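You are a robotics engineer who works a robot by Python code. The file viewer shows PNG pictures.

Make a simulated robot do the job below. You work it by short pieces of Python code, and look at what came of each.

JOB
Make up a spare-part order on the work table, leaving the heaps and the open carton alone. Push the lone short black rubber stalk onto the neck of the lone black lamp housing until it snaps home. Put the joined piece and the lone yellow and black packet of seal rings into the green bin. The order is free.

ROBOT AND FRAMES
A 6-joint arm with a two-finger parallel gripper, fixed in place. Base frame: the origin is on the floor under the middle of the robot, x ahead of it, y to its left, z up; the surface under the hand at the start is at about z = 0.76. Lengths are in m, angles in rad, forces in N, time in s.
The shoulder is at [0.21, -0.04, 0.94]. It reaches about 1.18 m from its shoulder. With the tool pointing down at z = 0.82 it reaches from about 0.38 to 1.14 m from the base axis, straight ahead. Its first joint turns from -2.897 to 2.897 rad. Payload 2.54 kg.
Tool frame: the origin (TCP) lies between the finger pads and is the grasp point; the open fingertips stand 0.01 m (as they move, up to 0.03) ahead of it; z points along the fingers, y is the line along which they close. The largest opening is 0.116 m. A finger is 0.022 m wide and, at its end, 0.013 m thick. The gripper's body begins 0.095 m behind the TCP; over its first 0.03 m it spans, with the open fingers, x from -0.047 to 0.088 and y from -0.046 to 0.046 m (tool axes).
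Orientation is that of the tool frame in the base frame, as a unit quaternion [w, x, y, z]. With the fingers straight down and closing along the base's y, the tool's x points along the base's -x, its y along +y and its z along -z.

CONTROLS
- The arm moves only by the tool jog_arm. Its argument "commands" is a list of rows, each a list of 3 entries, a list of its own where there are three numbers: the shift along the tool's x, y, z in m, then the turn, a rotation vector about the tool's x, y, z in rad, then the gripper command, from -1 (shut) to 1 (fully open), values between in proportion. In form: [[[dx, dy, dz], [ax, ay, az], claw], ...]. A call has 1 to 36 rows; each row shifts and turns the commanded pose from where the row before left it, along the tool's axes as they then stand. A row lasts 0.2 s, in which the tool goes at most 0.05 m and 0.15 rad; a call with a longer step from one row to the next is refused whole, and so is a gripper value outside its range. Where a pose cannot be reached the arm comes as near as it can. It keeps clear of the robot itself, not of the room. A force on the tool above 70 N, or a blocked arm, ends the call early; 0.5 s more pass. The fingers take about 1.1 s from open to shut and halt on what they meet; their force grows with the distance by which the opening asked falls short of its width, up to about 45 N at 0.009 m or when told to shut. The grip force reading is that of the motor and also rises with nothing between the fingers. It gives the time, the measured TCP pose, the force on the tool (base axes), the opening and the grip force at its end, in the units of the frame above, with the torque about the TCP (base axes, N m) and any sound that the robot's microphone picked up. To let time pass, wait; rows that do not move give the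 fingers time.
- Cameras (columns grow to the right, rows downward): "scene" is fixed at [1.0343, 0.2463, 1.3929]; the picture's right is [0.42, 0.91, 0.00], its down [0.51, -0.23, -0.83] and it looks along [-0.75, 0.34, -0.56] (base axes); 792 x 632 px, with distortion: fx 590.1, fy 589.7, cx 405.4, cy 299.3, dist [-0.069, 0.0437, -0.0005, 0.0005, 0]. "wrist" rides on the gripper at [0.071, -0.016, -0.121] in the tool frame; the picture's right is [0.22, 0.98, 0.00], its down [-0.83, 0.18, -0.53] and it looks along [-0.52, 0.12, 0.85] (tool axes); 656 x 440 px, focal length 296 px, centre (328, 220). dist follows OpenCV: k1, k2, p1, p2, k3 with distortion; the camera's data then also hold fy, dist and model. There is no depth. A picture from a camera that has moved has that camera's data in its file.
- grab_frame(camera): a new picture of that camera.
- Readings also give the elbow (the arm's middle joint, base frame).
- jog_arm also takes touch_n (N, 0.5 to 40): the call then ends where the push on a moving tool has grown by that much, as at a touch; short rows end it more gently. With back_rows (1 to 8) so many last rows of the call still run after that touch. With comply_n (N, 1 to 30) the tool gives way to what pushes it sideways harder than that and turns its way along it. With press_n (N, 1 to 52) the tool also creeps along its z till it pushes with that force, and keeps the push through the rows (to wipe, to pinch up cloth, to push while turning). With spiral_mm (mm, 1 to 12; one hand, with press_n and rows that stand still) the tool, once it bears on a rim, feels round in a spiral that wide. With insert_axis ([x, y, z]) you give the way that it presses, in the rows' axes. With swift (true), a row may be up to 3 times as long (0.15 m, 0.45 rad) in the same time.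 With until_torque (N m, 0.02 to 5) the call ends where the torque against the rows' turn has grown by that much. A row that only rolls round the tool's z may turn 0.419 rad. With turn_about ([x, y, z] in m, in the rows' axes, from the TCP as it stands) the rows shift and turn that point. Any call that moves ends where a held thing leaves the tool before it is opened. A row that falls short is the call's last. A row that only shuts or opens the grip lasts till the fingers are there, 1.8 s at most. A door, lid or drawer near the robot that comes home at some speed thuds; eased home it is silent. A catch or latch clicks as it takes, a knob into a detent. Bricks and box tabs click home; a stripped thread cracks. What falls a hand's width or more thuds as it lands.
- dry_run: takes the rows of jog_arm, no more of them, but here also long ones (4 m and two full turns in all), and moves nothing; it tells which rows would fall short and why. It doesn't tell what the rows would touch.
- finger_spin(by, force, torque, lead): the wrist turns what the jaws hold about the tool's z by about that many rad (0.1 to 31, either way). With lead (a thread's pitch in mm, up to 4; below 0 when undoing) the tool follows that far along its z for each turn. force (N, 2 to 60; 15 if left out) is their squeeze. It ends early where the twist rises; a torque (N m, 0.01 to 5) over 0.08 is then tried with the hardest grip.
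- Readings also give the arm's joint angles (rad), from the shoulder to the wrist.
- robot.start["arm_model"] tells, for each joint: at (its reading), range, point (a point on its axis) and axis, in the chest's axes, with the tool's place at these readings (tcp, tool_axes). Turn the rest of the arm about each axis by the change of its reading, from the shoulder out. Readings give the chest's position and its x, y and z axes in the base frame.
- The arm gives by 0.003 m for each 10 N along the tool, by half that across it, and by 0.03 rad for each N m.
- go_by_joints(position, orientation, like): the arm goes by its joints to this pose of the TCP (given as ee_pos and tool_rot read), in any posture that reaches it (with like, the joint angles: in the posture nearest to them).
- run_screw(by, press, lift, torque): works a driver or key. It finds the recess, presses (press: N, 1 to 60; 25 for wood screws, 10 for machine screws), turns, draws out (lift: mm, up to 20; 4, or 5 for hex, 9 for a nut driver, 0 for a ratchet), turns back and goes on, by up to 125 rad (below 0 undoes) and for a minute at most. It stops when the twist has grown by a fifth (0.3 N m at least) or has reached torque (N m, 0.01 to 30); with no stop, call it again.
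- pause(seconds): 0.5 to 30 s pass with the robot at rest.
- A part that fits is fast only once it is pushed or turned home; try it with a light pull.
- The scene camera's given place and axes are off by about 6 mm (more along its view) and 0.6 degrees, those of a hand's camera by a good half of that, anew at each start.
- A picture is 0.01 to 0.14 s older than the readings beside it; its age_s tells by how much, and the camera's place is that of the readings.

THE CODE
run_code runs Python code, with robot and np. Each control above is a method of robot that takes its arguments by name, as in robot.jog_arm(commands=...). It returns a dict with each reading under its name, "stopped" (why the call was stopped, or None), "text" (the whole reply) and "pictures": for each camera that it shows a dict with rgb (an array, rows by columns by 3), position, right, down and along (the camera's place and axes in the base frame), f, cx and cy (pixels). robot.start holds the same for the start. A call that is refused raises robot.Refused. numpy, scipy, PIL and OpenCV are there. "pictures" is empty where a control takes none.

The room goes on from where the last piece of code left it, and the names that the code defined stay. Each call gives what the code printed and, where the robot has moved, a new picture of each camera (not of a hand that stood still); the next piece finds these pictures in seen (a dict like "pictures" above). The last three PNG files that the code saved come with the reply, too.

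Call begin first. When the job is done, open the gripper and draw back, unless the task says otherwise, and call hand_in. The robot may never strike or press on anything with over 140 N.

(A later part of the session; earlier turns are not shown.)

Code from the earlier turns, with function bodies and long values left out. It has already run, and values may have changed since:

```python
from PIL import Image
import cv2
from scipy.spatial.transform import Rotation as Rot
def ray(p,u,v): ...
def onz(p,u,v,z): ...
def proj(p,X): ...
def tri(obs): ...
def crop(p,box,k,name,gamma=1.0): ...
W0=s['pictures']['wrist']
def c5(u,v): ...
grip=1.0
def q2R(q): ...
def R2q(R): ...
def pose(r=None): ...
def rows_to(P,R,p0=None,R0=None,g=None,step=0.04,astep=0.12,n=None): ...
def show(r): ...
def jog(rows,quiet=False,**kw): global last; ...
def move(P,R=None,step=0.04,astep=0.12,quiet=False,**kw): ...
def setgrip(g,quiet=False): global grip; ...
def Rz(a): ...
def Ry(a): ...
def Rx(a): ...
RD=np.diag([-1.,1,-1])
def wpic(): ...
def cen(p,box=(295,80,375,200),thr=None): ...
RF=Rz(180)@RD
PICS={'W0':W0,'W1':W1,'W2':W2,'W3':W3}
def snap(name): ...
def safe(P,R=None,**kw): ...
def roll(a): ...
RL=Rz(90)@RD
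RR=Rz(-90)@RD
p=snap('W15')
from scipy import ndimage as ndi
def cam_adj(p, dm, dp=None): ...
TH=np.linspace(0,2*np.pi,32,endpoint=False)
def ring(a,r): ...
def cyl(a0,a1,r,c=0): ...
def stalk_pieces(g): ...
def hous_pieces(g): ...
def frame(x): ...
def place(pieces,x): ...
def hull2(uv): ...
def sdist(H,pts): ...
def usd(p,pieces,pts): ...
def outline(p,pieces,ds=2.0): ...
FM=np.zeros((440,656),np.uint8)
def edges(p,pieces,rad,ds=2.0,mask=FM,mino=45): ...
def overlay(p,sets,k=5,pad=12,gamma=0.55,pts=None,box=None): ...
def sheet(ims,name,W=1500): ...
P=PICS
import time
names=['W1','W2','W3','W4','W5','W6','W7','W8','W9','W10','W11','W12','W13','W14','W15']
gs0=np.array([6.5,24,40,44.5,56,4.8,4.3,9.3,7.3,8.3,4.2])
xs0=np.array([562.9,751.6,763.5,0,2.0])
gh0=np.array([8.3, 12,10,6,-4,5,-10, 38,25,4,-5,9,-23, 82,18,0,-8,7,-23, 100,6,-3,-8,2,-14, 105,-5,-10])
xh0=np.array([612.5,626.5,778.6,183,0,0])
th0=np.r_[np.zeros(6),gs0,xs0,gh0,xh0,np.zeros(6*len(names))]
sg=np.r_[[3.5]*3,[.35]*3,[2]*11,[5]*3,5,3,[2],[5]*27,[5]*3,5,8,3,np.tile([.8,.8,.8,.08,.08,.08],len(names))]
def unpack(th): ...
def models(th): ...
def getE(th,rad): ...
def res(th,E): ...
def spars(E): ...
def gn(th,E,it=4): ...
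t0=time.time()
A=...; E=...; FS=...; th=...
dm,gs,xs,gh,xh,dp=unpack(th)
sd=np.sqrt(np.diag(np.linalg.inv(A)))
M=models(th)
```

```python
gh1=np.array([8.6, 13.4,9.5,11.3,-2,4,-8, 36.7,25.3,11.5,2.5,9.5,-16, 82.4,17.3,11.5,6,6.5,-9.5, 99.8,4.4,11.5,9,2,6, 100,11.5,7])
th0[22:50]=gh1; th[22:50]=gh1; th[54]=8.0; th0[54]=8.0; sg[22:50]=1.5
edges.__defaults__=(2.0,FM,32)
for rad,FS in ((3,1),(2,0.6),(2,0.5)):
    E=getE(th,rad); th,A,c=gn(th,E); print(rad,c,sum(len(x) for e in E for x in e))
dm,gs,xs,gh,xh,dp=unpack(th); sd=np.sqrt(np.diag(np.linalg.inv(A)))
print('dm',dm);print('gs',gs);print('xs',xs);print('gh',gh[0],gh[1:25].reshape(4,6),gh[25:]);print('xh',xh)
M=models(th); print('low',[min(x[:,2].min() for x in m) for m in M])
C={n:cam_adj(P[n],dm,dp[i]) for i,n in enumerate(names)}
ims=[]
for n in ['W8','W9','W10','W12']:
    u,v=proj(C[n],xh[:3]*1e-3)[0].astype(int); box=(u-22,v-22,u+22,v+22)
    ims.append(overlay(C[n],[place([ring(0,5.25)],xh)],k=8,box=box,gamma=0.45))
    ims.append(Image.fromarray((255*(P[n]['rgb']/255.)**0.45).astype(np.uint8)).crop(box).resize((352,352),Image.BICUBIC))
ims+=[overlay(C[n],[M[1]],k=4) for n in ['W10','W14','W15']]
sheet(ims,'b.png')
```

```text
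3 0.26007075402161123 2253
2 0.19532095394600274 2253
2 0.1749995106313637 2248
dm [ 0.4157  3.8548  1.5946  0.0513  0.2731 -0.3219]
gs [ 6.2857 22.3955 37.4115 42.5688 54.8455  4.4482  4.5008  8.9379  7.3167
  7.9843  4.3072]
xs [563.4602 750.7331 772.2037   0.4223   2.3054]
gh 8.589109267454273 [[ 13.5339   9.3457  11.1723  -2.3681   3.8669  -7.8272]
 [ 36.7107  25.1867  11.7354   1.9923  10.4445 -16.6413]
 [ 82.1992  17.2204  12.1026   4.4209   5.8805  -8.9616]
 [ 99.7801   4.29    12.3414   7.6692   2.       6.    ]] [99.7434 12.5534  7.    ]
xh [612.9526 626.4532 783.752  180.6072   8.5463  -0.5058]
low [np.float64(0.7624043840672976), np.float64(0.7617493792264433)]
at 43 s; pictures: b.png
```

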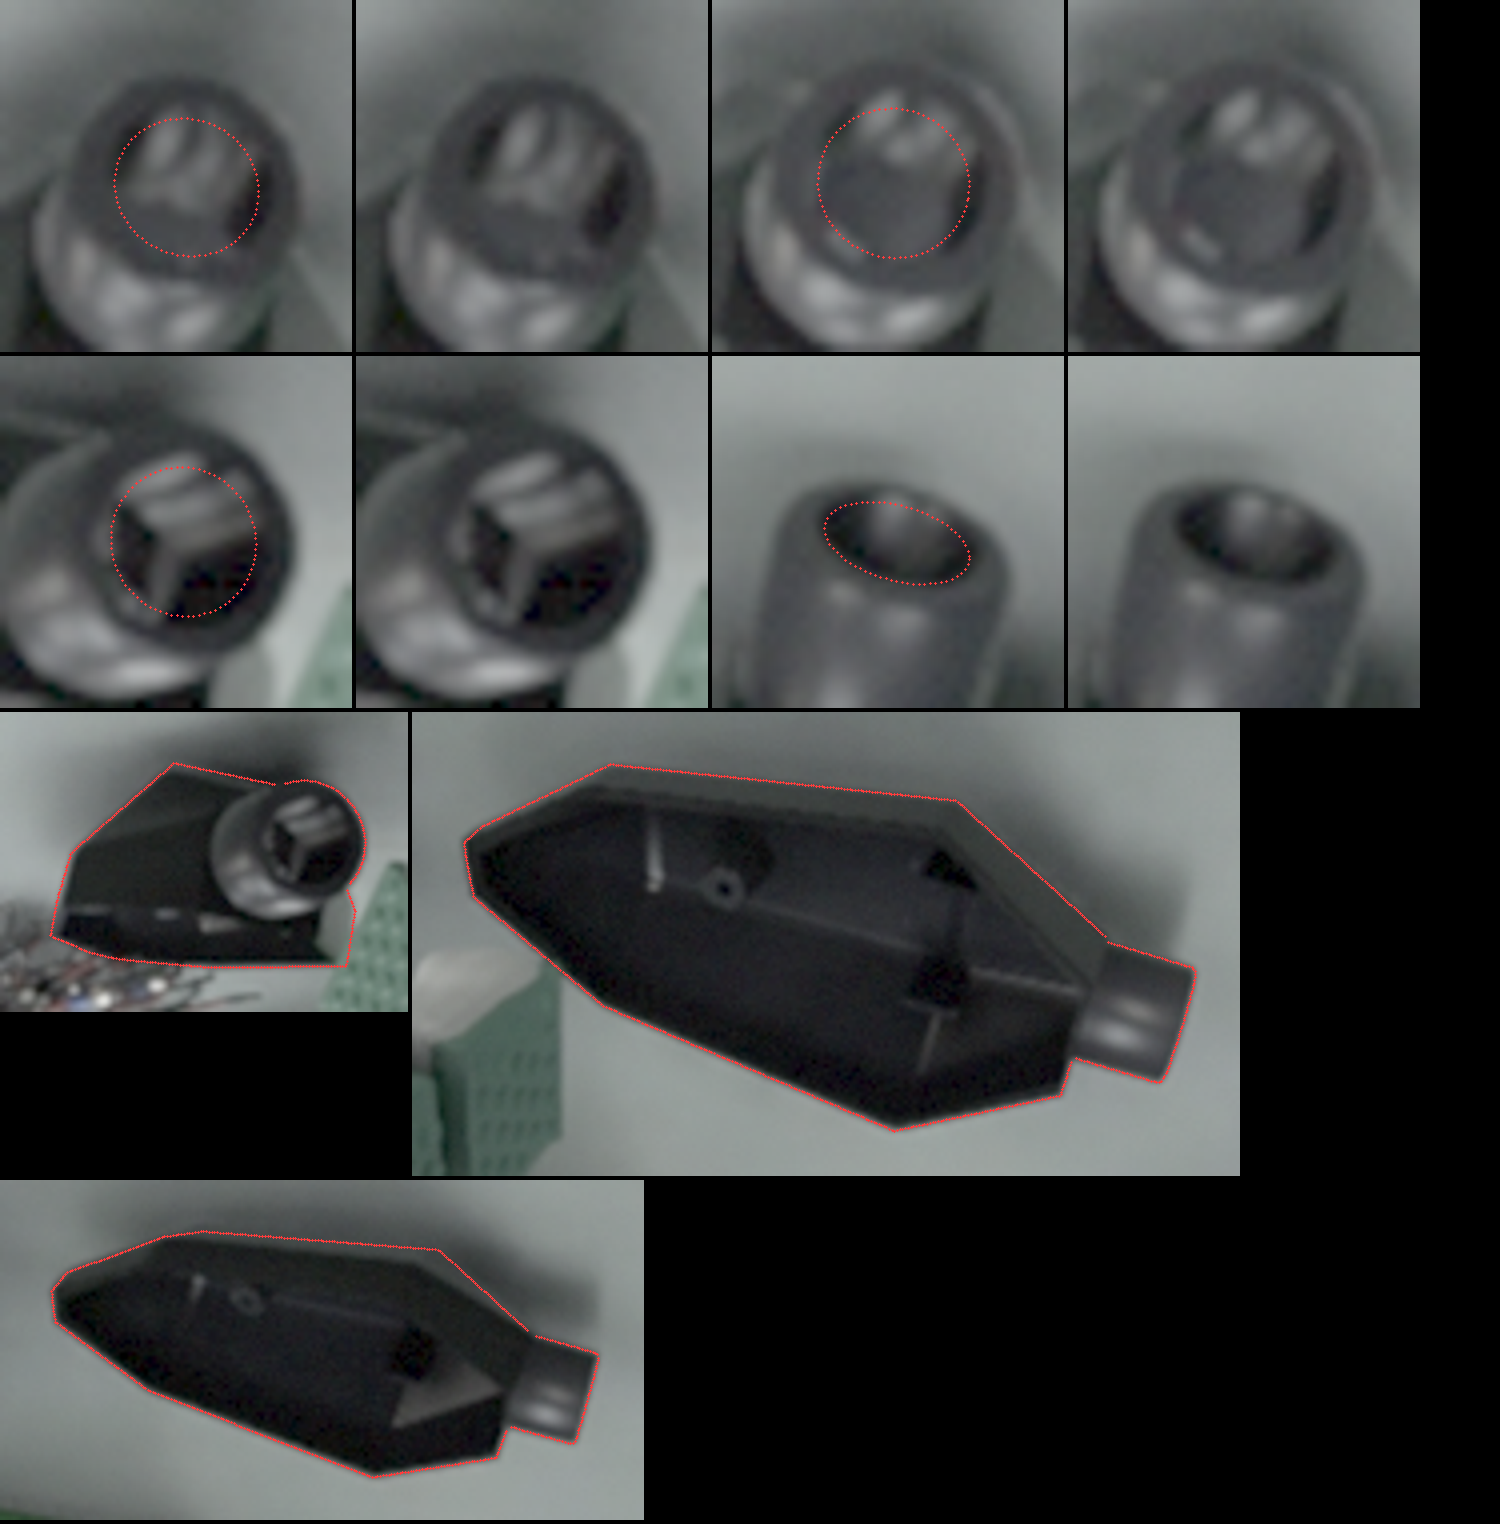

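```python
DM=dm.copy(); GS=gs.copy(); GH=gh.copy(); XS=xs.copy(); XH=xh.copy()
def gw(w): return 2*w/0.116-1
safe([0.60,0.70,0.87],RR,quiet=True); roll(-90)
setgrip(gw(0.018))
safe([0.60,0.69,0.81],RD); p=snap('G18')
r=jog([[[0,0,0.002],[0,0,0],grip]]*22,touch_n=3)
r=robot.pause(seconds=0.6); show(r); last=r
p=snap('T18'); crop(p,(200,80,460,340),4,'a.png',0.6)
Sx=robot.grab_frame(camera='scene')['pictures']['scene']; crop(Sx,(480,340,640,470),7,'b.png',0.7)
r=jog([[[0,0,-0.012],[0,0,0],grip]])
```

```text
t 46.7 p [0.597, 0.6994, 0.8682] q [0.001, -0.002, 1.0, 0.006] F [-0.3, 0.0, 0.3] T [-0.01, 0.0, -0.02] w 0.0178 gf 0.1 stop None
    mean force: [-0.2, 0.17, 0.08]
    joint angles: [-1.087, 0.899, 0.0, 1.829, 0.005, 1.559, 1.08]
    joints allow a turn about the tool's z of: [1.92, -4.014]
t 47.5 p [0.6033, 0.6896, 0.8084] q [-0.002, 0.001, 1.0, 0.002] F [-0.3, 0.7, -0.6] T [-0.01, 0.0, 0.02] w 0.0187 gf 0.0 stop None
    joint angles: [-1.073, 0.937, 0.0, 1.951, 0.005, 1.567, 1.077]
    joints allow a turn about the tool's z of: [1.92, -4.014]
t 50.4 p [0.6013, 0.69, 0.7899] q [-0.002, 0.001, 1.0, 0.001] F [0.2, 0.5, 0.3] T [0.01, 0.0, 0.0] w 0.0187 gf 0.1 stop stopped in row 12: the force on the tool changed by as much as was asked; the commanded pose now lies on the row's line, as far along as the tool got
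    joint angles: [-1.077, 0.96, 0.0, 1.984, 0.003, 1.567, 1.08]
    joints allow a turn about the tool's z of: [1.92, -4.014]
    stopped in row 12: the force on the tool changed by as much as was asked; the commanded pose now lies on the row's line, as far along as the tool got
t 51.0 p [0.6026, 0.6887, 0.7903] q [-0.002, 0.001, 1.0, 0.001] F [-0.2, 0.4, -0.2] T [0.01, 0.01, -0.01] w 0.0187 gf 0.1 stop None
    mean force: [0.09, 0.12, -0.04]
    joint angles: [-1.079, 0.958, 0.0, 1.984, 0.005, 1.567, 1.08]
t 51.5 p [0.5992, 0.6899, 0.7997] q [-0.002, 0.001, 1.0, 0.001] F [-0.6, -0.4, -0.3] T [-0.01, 0.03, -0.03] w 0.0187 gf 0.1 stop None
    joint angles: [-1.079, 0.946, 0.0, 1.969, 0.005, 1.567, 1.082]
    joints allow a turn about the tool's z of: [1.92, -4.014]
at 52 s; pictures: scene, wrist, a.png, b.png
```

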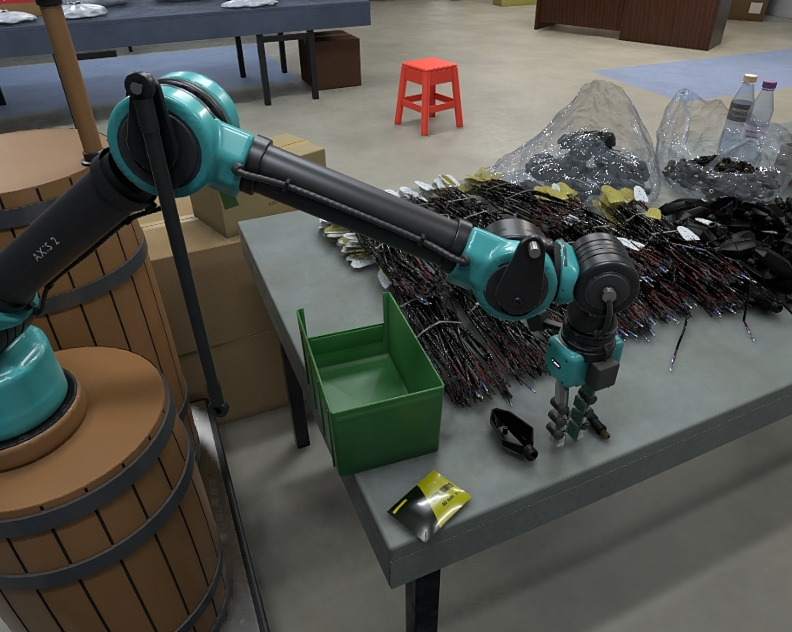

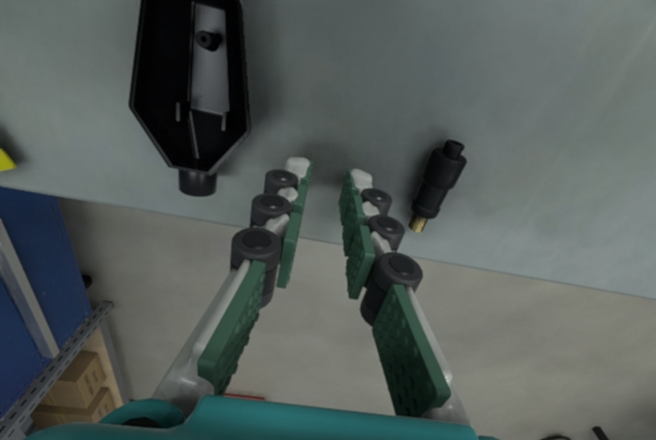

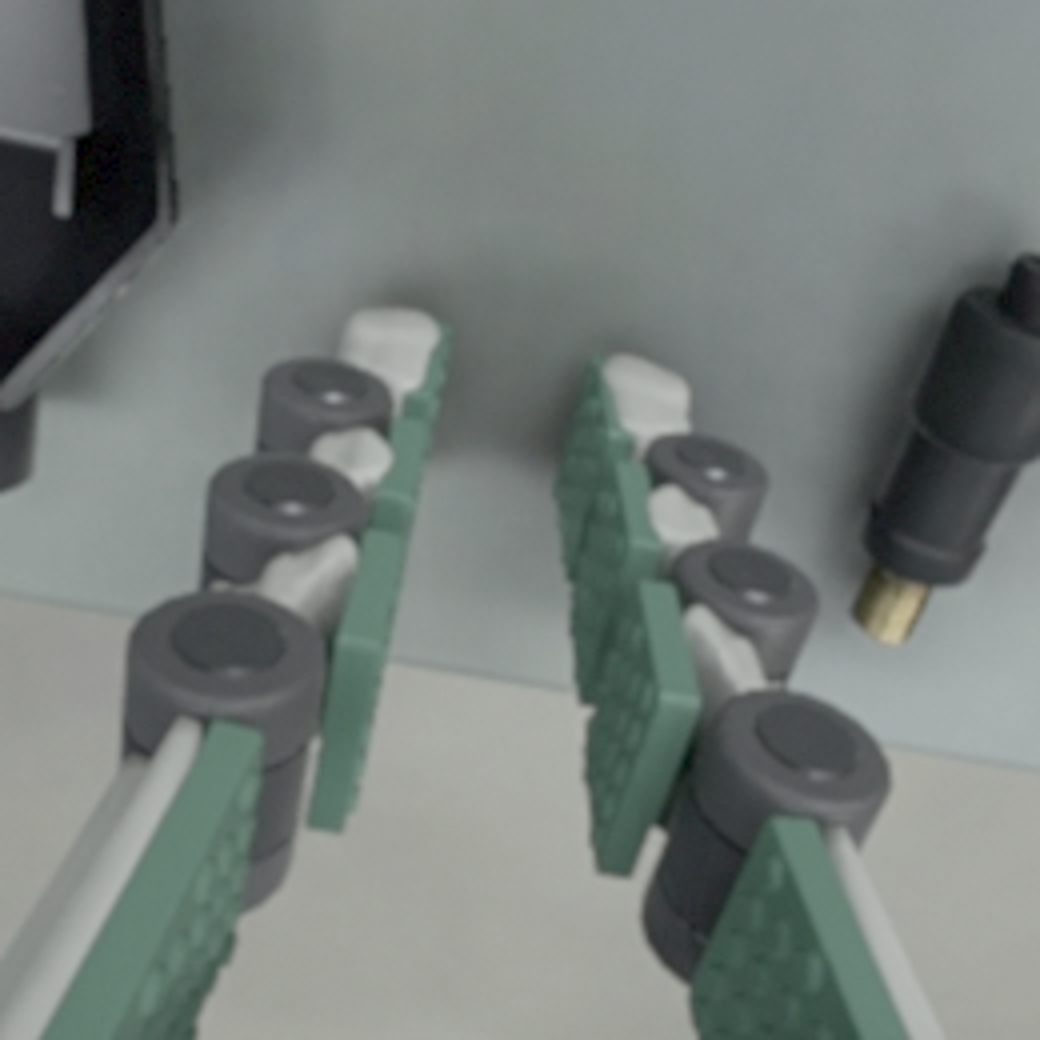

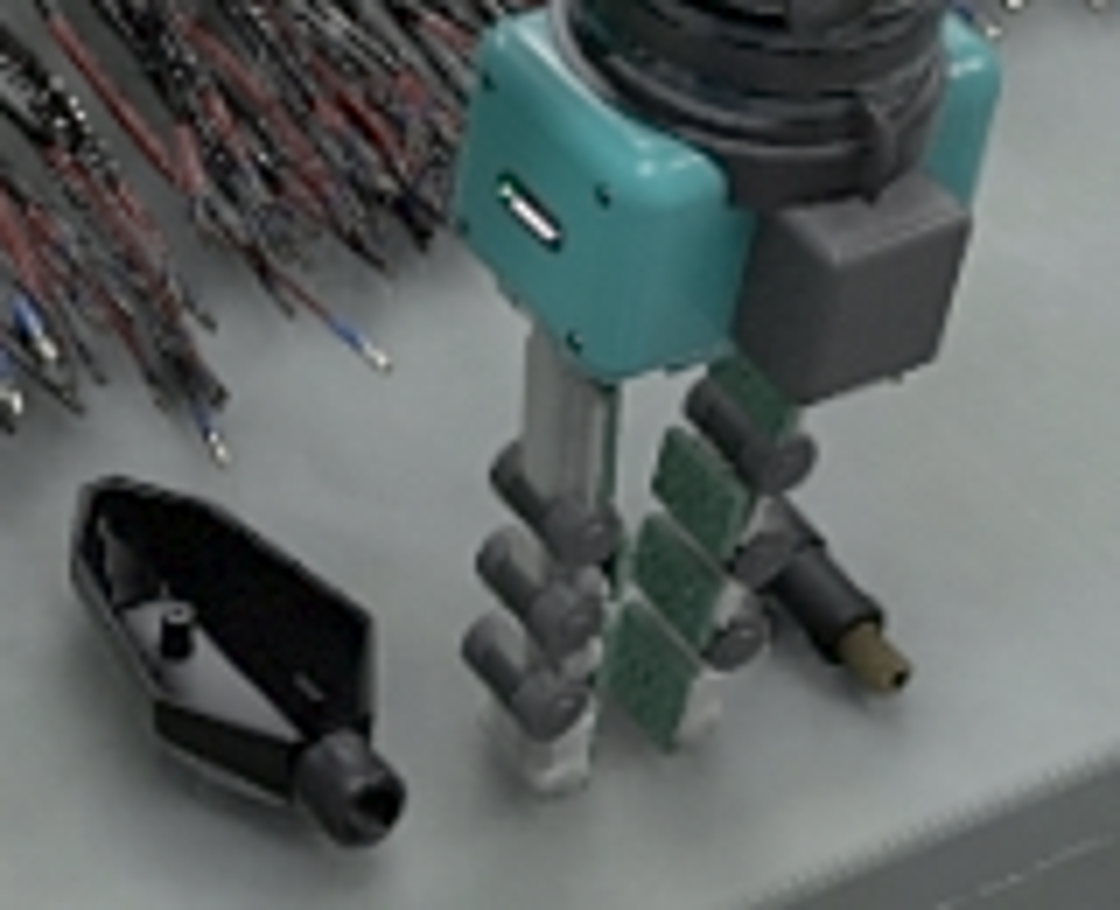

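```python
ZT=0.7622
def ortho(p,x0,x1,y0,y1,z,res=0.0004,gamma=0.7):
    xs_=np.arange(x0,x1,res); ys_=np.arange(y0,y1,res)
    X,Y=np.meshgrid(xs_,ys_,indexing='ij'); uv=proj(p,np.stack([X.ravel(),Y.ravel(),np.full(X.size,z)],1)).reshape(*X.shape,2).astype(np.float32)
    a=cv2.remap((255*(p['rgb']/255.)**gamma).astype(np.uint8),uv[...,0],uv[...,1],cv2.INTER_CUBIC)
    for x in np.arange(np.ceil(x0/0.02)*0.02,x1,0.02):
        i=int((x-x0)/res); cv2.line(a,(0,i),(a.shape[1],i),(255,255,0),1) if abs(round(x*100)%10)==0 else cv2.line(a,(0,i),(14,i),(255,255,0),1); cv2.putText(a,'%.2f'%x,(16,i+4),0,0.4,(255,255,0))
    for y in np.arange(np.ceil(y0/0.02)*0.02,y1,0.02):
        j=int((y-y0)/res); cv2.line(a,(j,0),(j,a.shape[0]),(255,255,0),1) if abs(round(y*100)%10)==0 else cv2.line(a,(j,0),(j,14),(255,255,0),1); cv2.putText(a,'%.2f'%y,(j-14,26),0,0.4,(255,255,0))
    return Image.fromarray(a)
ortho(C['W1'],0.44,0.70,0.36,0.90,0.767).save('a.png')
def camtool(dm=None):
    # calibrated wrist camera in the tool frame
    L=[]
    for n,p in PICS.items():
        if 'ee' in p:
            o,R=p['ee']; L.append(np.r_[R.T@(p['position']-o),R.T@p['right'],R.T@p['down'],R.T@p['along']])
    m=np.median(L,0); q=dict(position=m[:3],right=m[3:6],down=m[6:9],along=m[9:12],f=295.8,cx=328.,cy=220.)
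    return cam_adj(q,DM)
CT=camtool(); print(CT)
for uv in ((312.0,161),(348.5,169)): print(onz(CT,*uv,0.028))
```

```text
{'position': array([ 0.0666, -0.0138, -0.1209]), 'right': array([ 0.2218,  0.9751, -0.0008]), 'down': array([-0.8249,  0.1871, -0.5334]), 'along': array([-0.5199,  0.119 ,  0.8459]), 'f': 295.8, 'cx': 328.0, 'cy': 220.0}
[ 0.0092 -0.0093  0.028 ]
[0.0091 0.0107 0.028 ]
at 52 s; pictures: a.png
```

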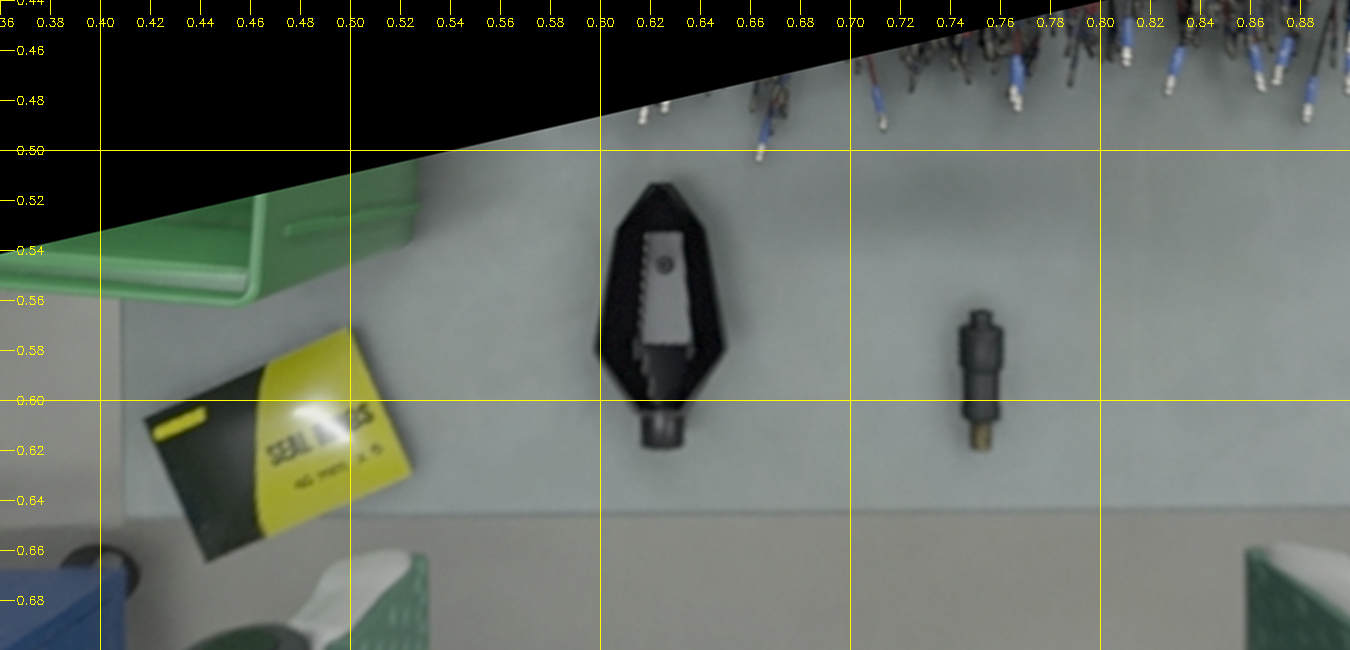

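```python
safe([0.61,0.66,0.90],RD,quiet=True); setgrip(gw(0.10),quiet=True); roll(-180)
safe([0.63,0.48,0.90],Rz(24)@RF,quiet=True); p=snap('K1'); crop(p,(200,20,460,240),4,'a.png',0.7)
safe([0.64,0.48,0.83],Rz(24)@Ry(25)@RF); p=snap('K2'); crop(p,(180,60,480,260),4,'b.png',0.7)
```

```text
t 59.0 p [0.6377, 0.4791, 0.8294] q [0.047, 0.954, 0.201, -0.216] F [0.1, 0.7, 0.1] T [-0.02, -0.02, 0.03] w 0.0998 gf 0.4 stop None
    joint angles: [-0.82, 0.812, 0.0, 2.082, 0.182, 1.977, -2.704]
    joints allow a turn about the tool's z of: [5.585, -0.175]
at 59 s; pictures: scene, wrist, a.png, b.png
```

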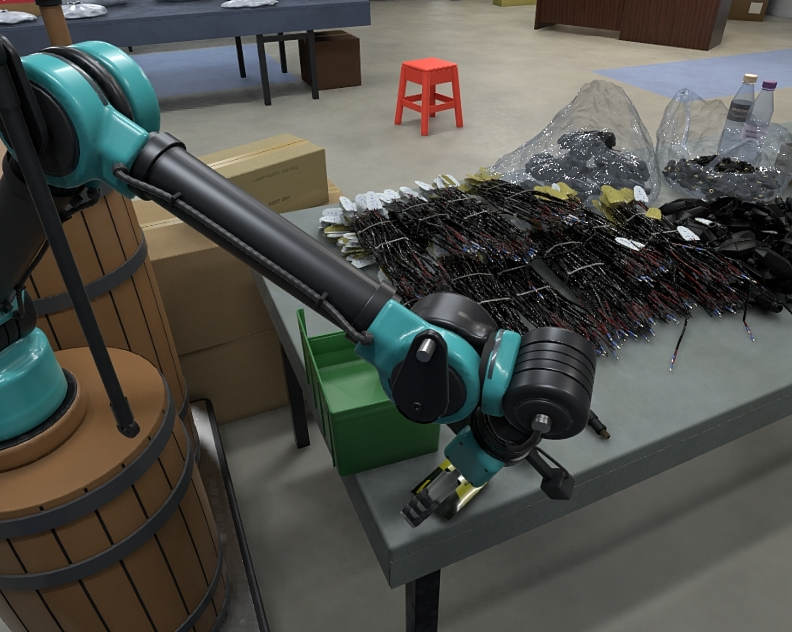

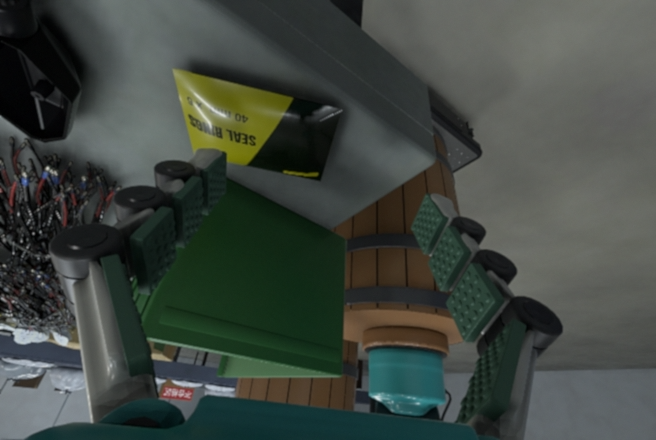

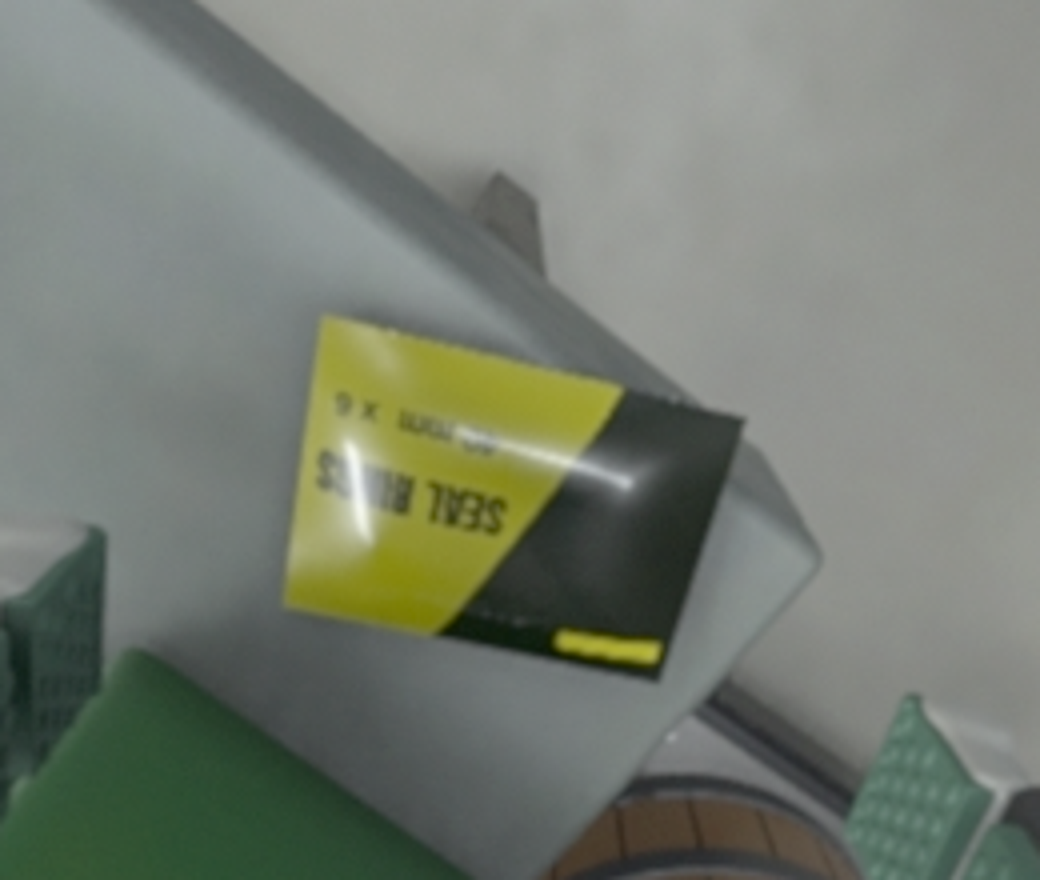

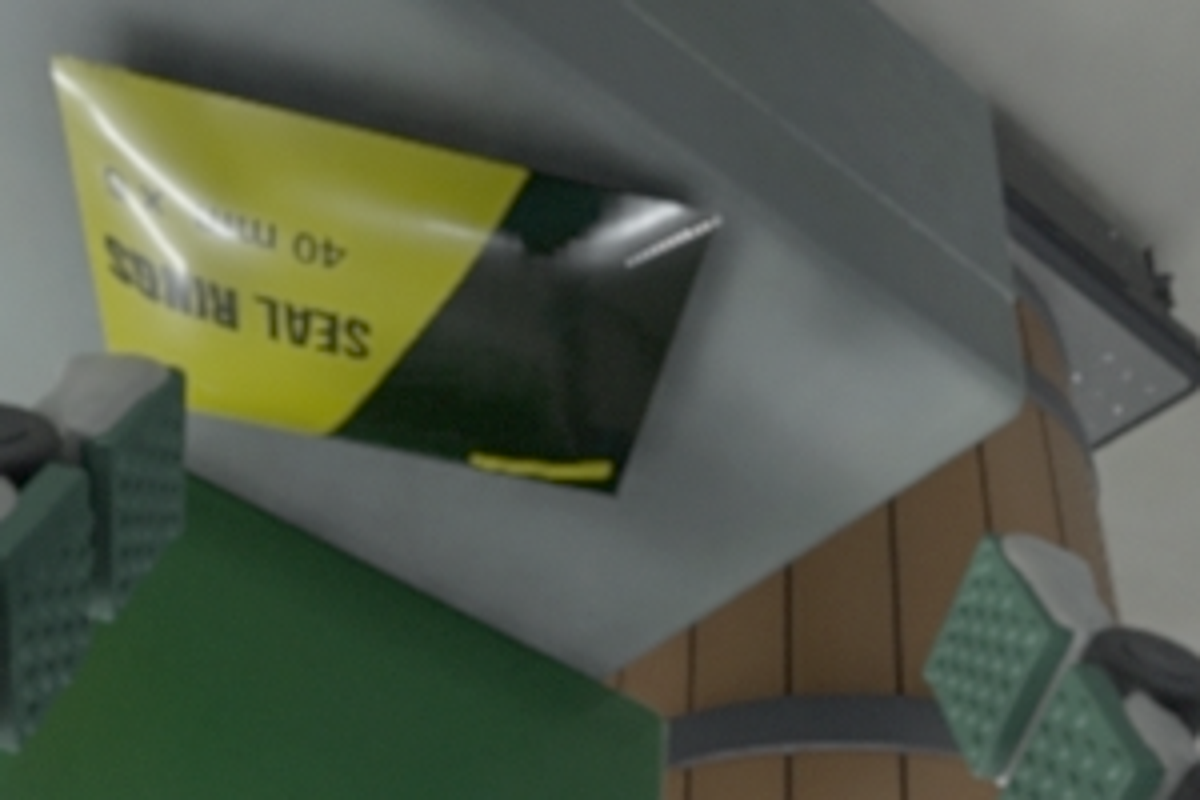

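```python
for n in PICS:
    if n not in C: C[n]=cam_adj(PICS[n],DM)
k1=lambda u,v:(C['K1'],200+(u+.5)/4-.5,20+(v+.5)/4-.5); k2=lambda u,v:(C['K2'],180+(u+.5)/4-.5,60+(v+.5)/4-.5)
w7=lambda u,v:(C['W7'],u/2-.25,v/2-.25)
PK=[]
for obs in ([k1(323,315),k2(52,57),w7(1047,288),(C['W1'],198,128),(C['W12'],505,171)],[k1(745,420),k2(722,215),w7(1292,251),(C['W1'],129,141)],[k1(659,681),k2(617,495),w7(1240,392),(C['W1'],98,86)],[k1(283,604),w7(1027,424),(C['W1'],174,68)]):
    X,e=tri(obs); PK.append(X); print(X,np.round(e,4))
PK=np.array(PK); print(PK.mean(0),np.linalg.norm(PK-np.roll(PK,-1,0),axis=1)); d=(PK[0]+PK[1]-PK[2]-PK[3]); print(np.degrees(np.arctan2(d[1],d[0])))
print('text',tri([k1(497,505),k2(357,335),w7(1157,350)]))
print('table corner',tri([k1(822,558),k2(1022,400)]))
crop(C['W0'],(250,190,380,335),7,'a.png',0.8)
for uv in ((262,313),(325,326),(363,249),(284,229),(293,200),(355,215)):
    print(uv,onz(C['W0'] if 'W0' in C else W0,*uv,0.878))
print(tri([(C['W0'],325,326),(C['W1'],133,47),(C['K2'],143,338)]),tri([(C['W0'],262,313),(C['K2'],343,376)]))
```

```text
[0.6296 0.5363 0.7855] [0.0119 0.0166 0.0021 0.0076 0.0032]
[0.66   0.4589 0.7837] [0.0121 0.0186 0.004  0.0063]
[0.6058 0.435  0.7835] [0.0118 0.0191 0.0048 0.0069]
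[0.5699 0.5    0.7701] [0.0007 0.0013 0.0016]
[0.6163 0.4825 0.7807] [0.0831 0.0593 0.0754 0.0715]
27.86367127821286
text (array([0.6229, 0.4939, 0.798 ]), [np.float64(0.014863962781728222), np.float64(0.015200772481197911), np.float64(0.0010722631404222625)])
table corner (array([0.649 , 0.4038, 0.7595]), [np.float64(5.7234477255690125e-06), np.float64(5.723447725591104e-06)])
(262, 313) [0.5288 0.3868 0.878 ]
(325, 326) [0.5407 0.5295 0.878 ]
(363, 249) [0.3121 0.551  0.878 ]
(284, 229) [0.3001 0.4015 0.878 ]
(293, 200) [0.2389 0.4077 0.878 ]
(355, 215) [0.2442 0.5166 0.878 ]
(array([0.5378, 0.5253, 0.8848]), [np.float64(0.004640795930655454), np.float64(0.002885802380438161), np.float64(0.002616240467260716)]) (array([0.528 , 0.3836, 0.8834]), [np.float64(0.004951990497280591), np.float64(0.004951990497280354)])
at 59 s; pictures: a.png
```

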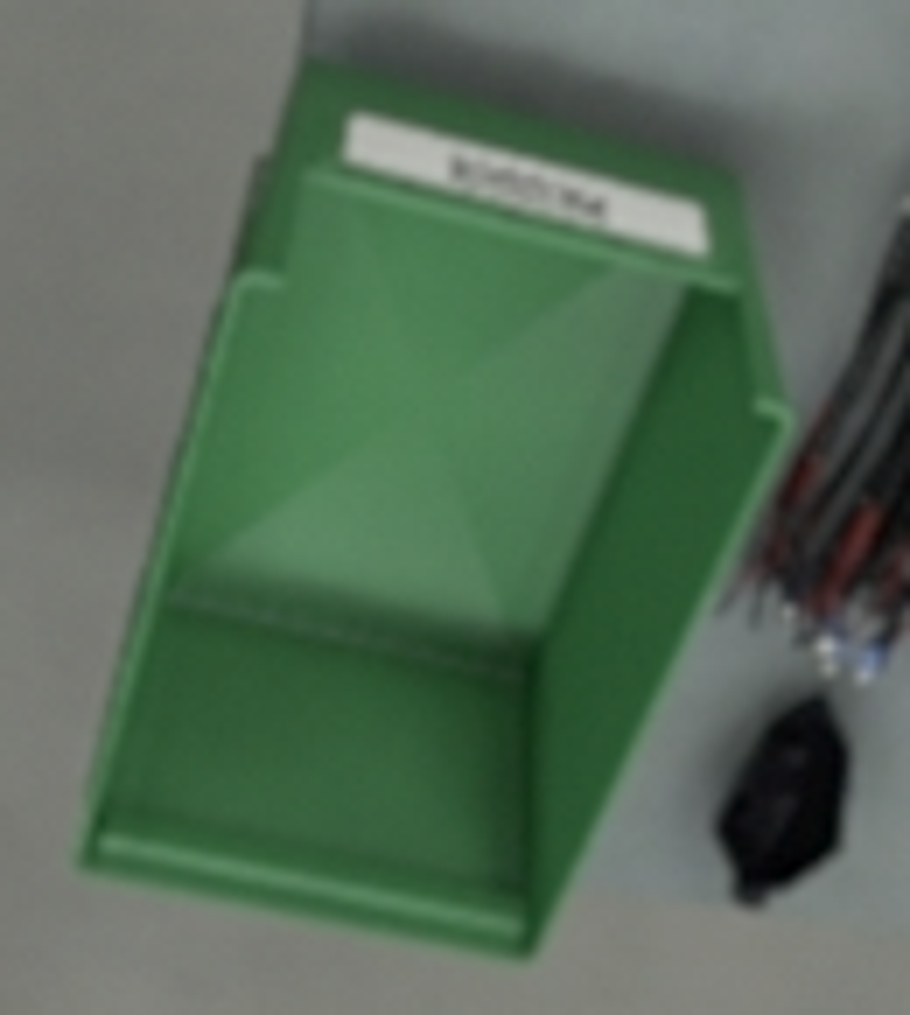

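```python
ims=[Image.fromarray(PICS['K2']['rgb']).crop((100,20,460,240)),Image.fromarray(seen['wrist']['rgb']).crop((100,20,460,240))]
for i in range(4):
    p=wpic(); ims.append(Image.fromarray(p['rgb']).crop((100,20,460,240))); r=robot.pause(seconds=0.5); print(r['clock'],r['ee_pos'],r['contact_force'],r['text'].split('\n')[-1])
last=r
sheet([i.resize((720,440),Image.BICUBIC) for i in ims],'a.png')
Sx=robot.grab_frame(camera='scene')['pictures']['scene']; crop(Sx,(340,400,560,580),5,'b.png',0.8)
```

```text
59.6 [0.6377, 0.4791, 0.8296] [0.0, 0.3, -0.7] chest axes: [[1.0, 0.0, -0.0009], [0.0, 1.0, -0.0014], [0.0009, 0.0014, 1.0]]
60.1 [0.6377, 0.4791, 0.8297] [0.5, -0.1, 0.1] chest axes: [[1.0, 0.0, -0.0009], [0.0, 1.0, -0.0014], [0.0009, 0.0014, 1.0]]
60.6 [0.6377, 0.4792, 0.8297] [-0.3, 0.6, -0.5] chest axes: [[1.0, 0.0, -0.0009], [0.0, 1.0, -0.0014], [0.0009, 0.0014, 1.0]]
61.1 [0.6377, 0.4791, 0.8297] [-0.3, -0.4, 0.2] chest axes: [[1.0, 0.0, -0.0009], [0.0, 1.0, -0.0014], [0.0009, 0.0014, 1.0]]
at 61 s; pictures: scene, wrist, a.png, b.png
```

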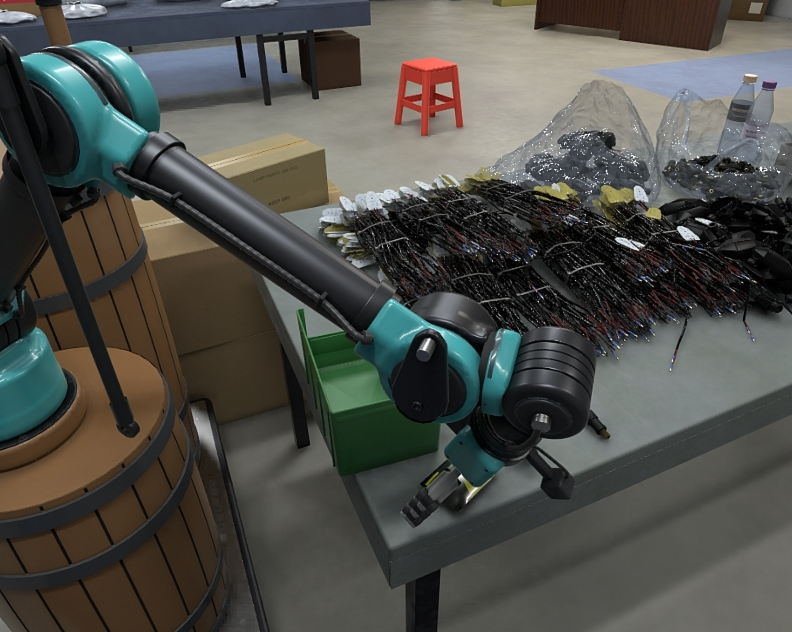

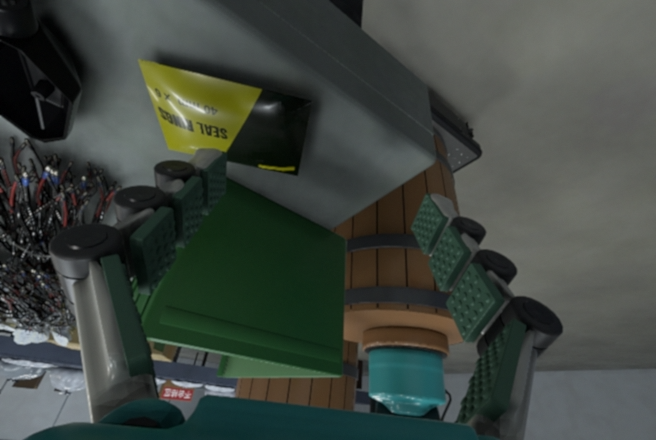

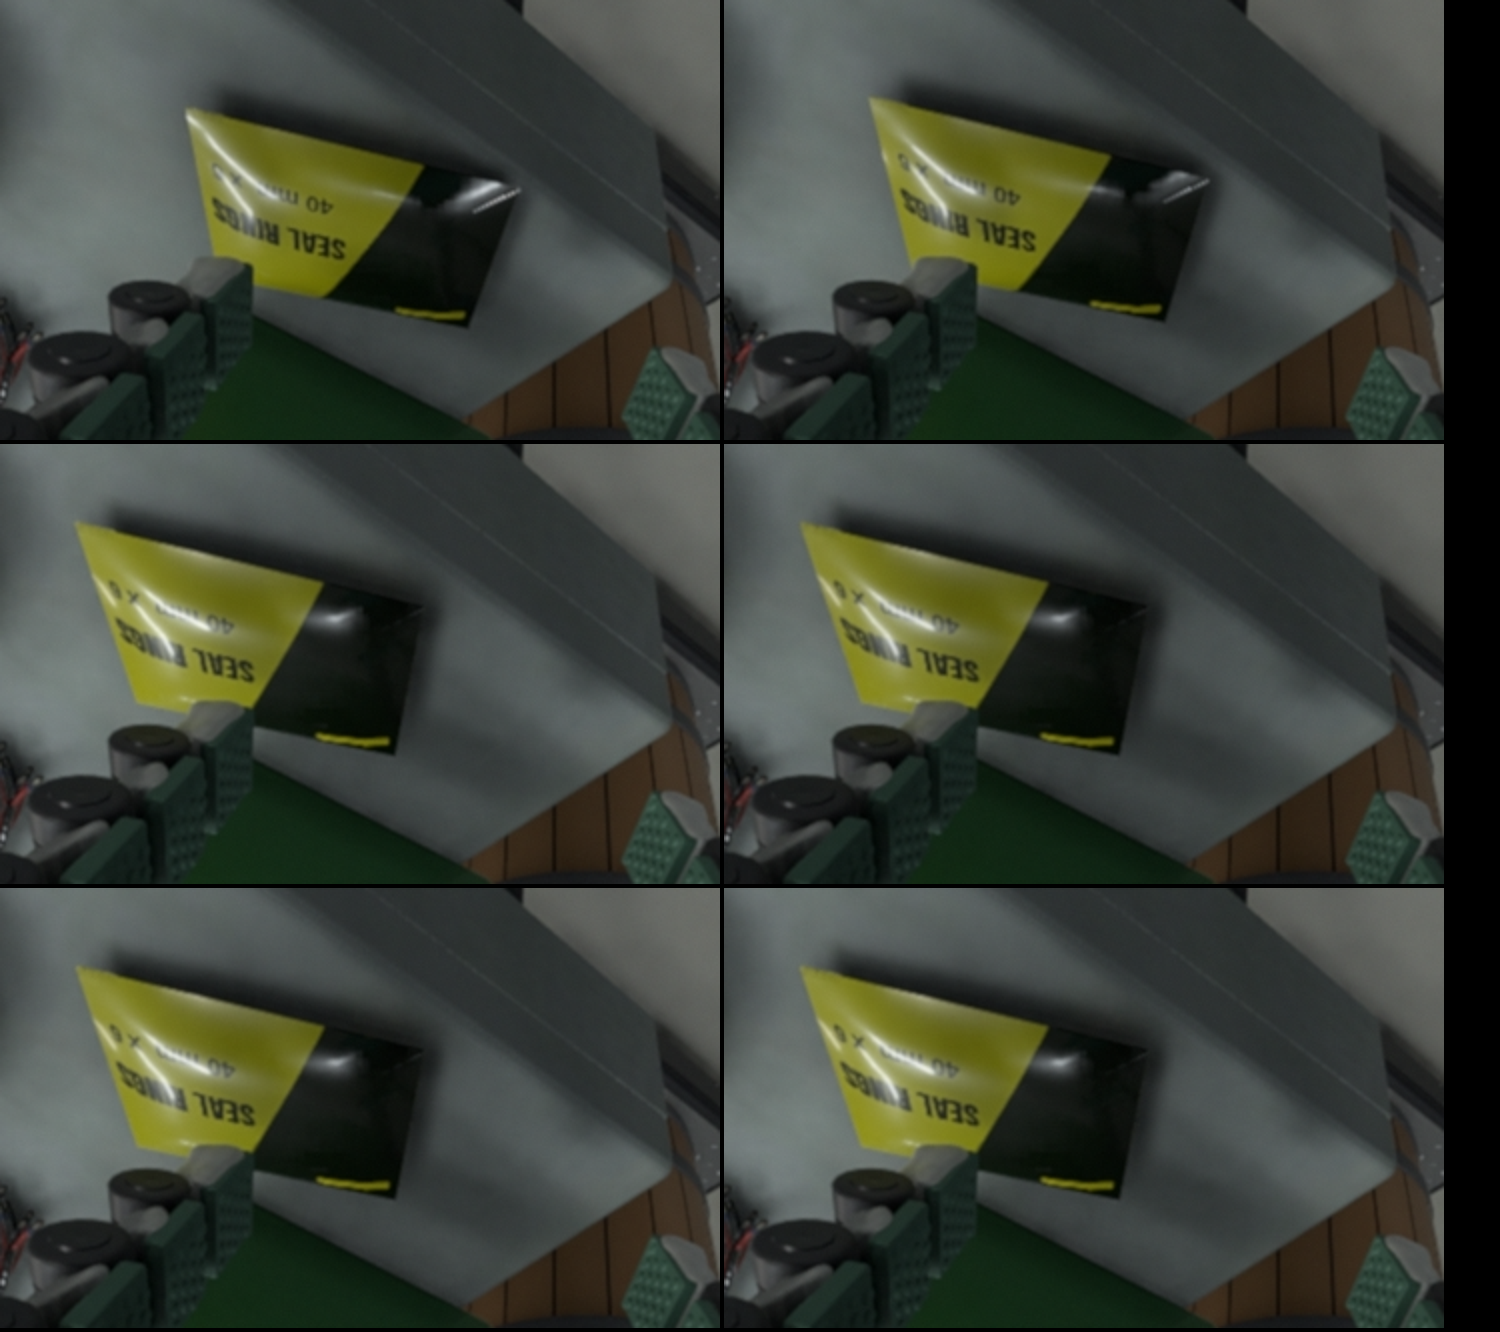

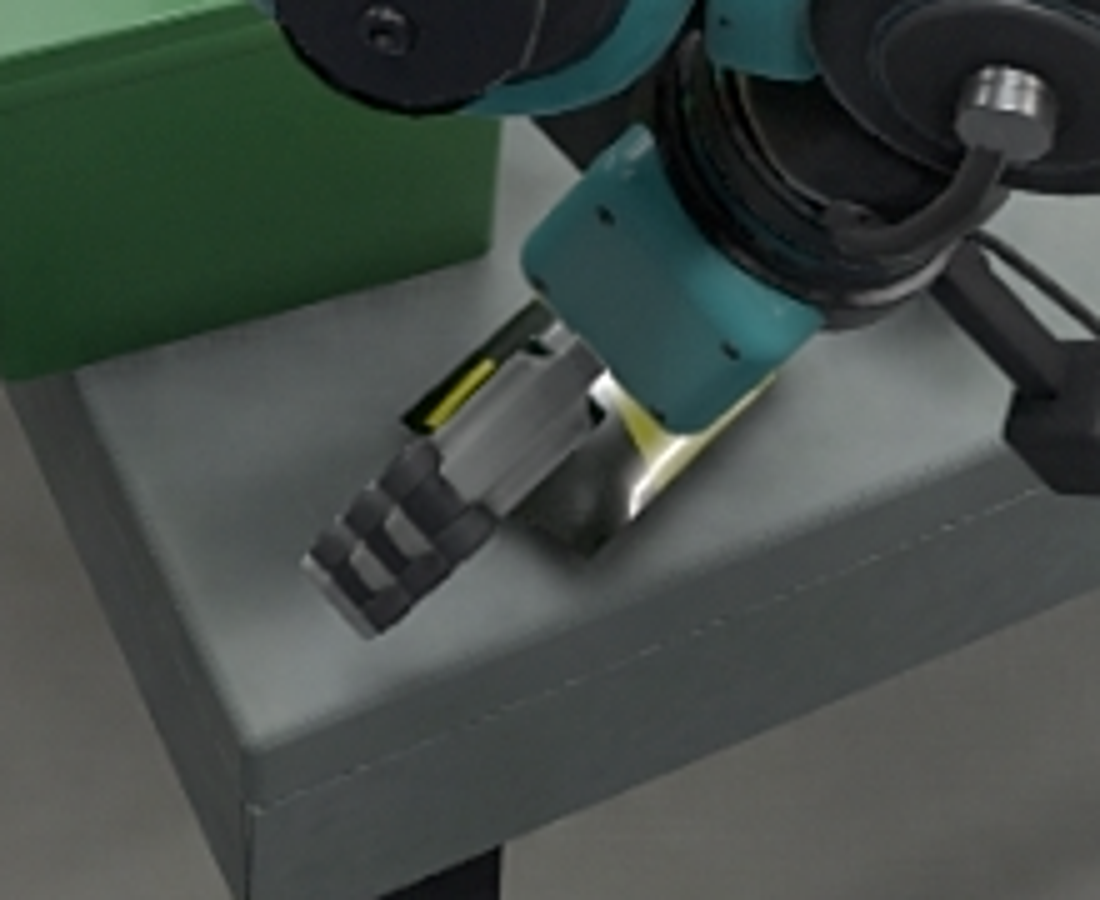

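```python
def snapc(n):
    p=snap(n); C[n]=cam_adj(p,DM); return C[n]
p=snapc('K3'); crop(p,(100,20,400,220),4,'a.png',0.7)
safe([0.625,0.52,0.86],Rz(24)@RF); p=snapc('K4'); crop(p,(200,20,460,240),4,'b.png',0.7)
ortho(p,0.50,0.68,0.40,0.68,0.770,res=0.00025).save('c.png')
```

```text
t 63.0 p [0.6273, 0.5196, 0.8579] q [0.001, 0.978, 0.208, 0.0] F [0.2, -1.0, 0.5] T [0.01, 0.01, 0.0] w 0.0998 gf 0.1 stop None
    joint angles: [-0.93, 0.613, 0.0, 2.1, 0.0, 1.569, -2.63]
    joints allow a turn about the tool's z of: [5.585, -0.349]
at 63 s; pictures: scene, wrist, a.png, b.png, c.png
```

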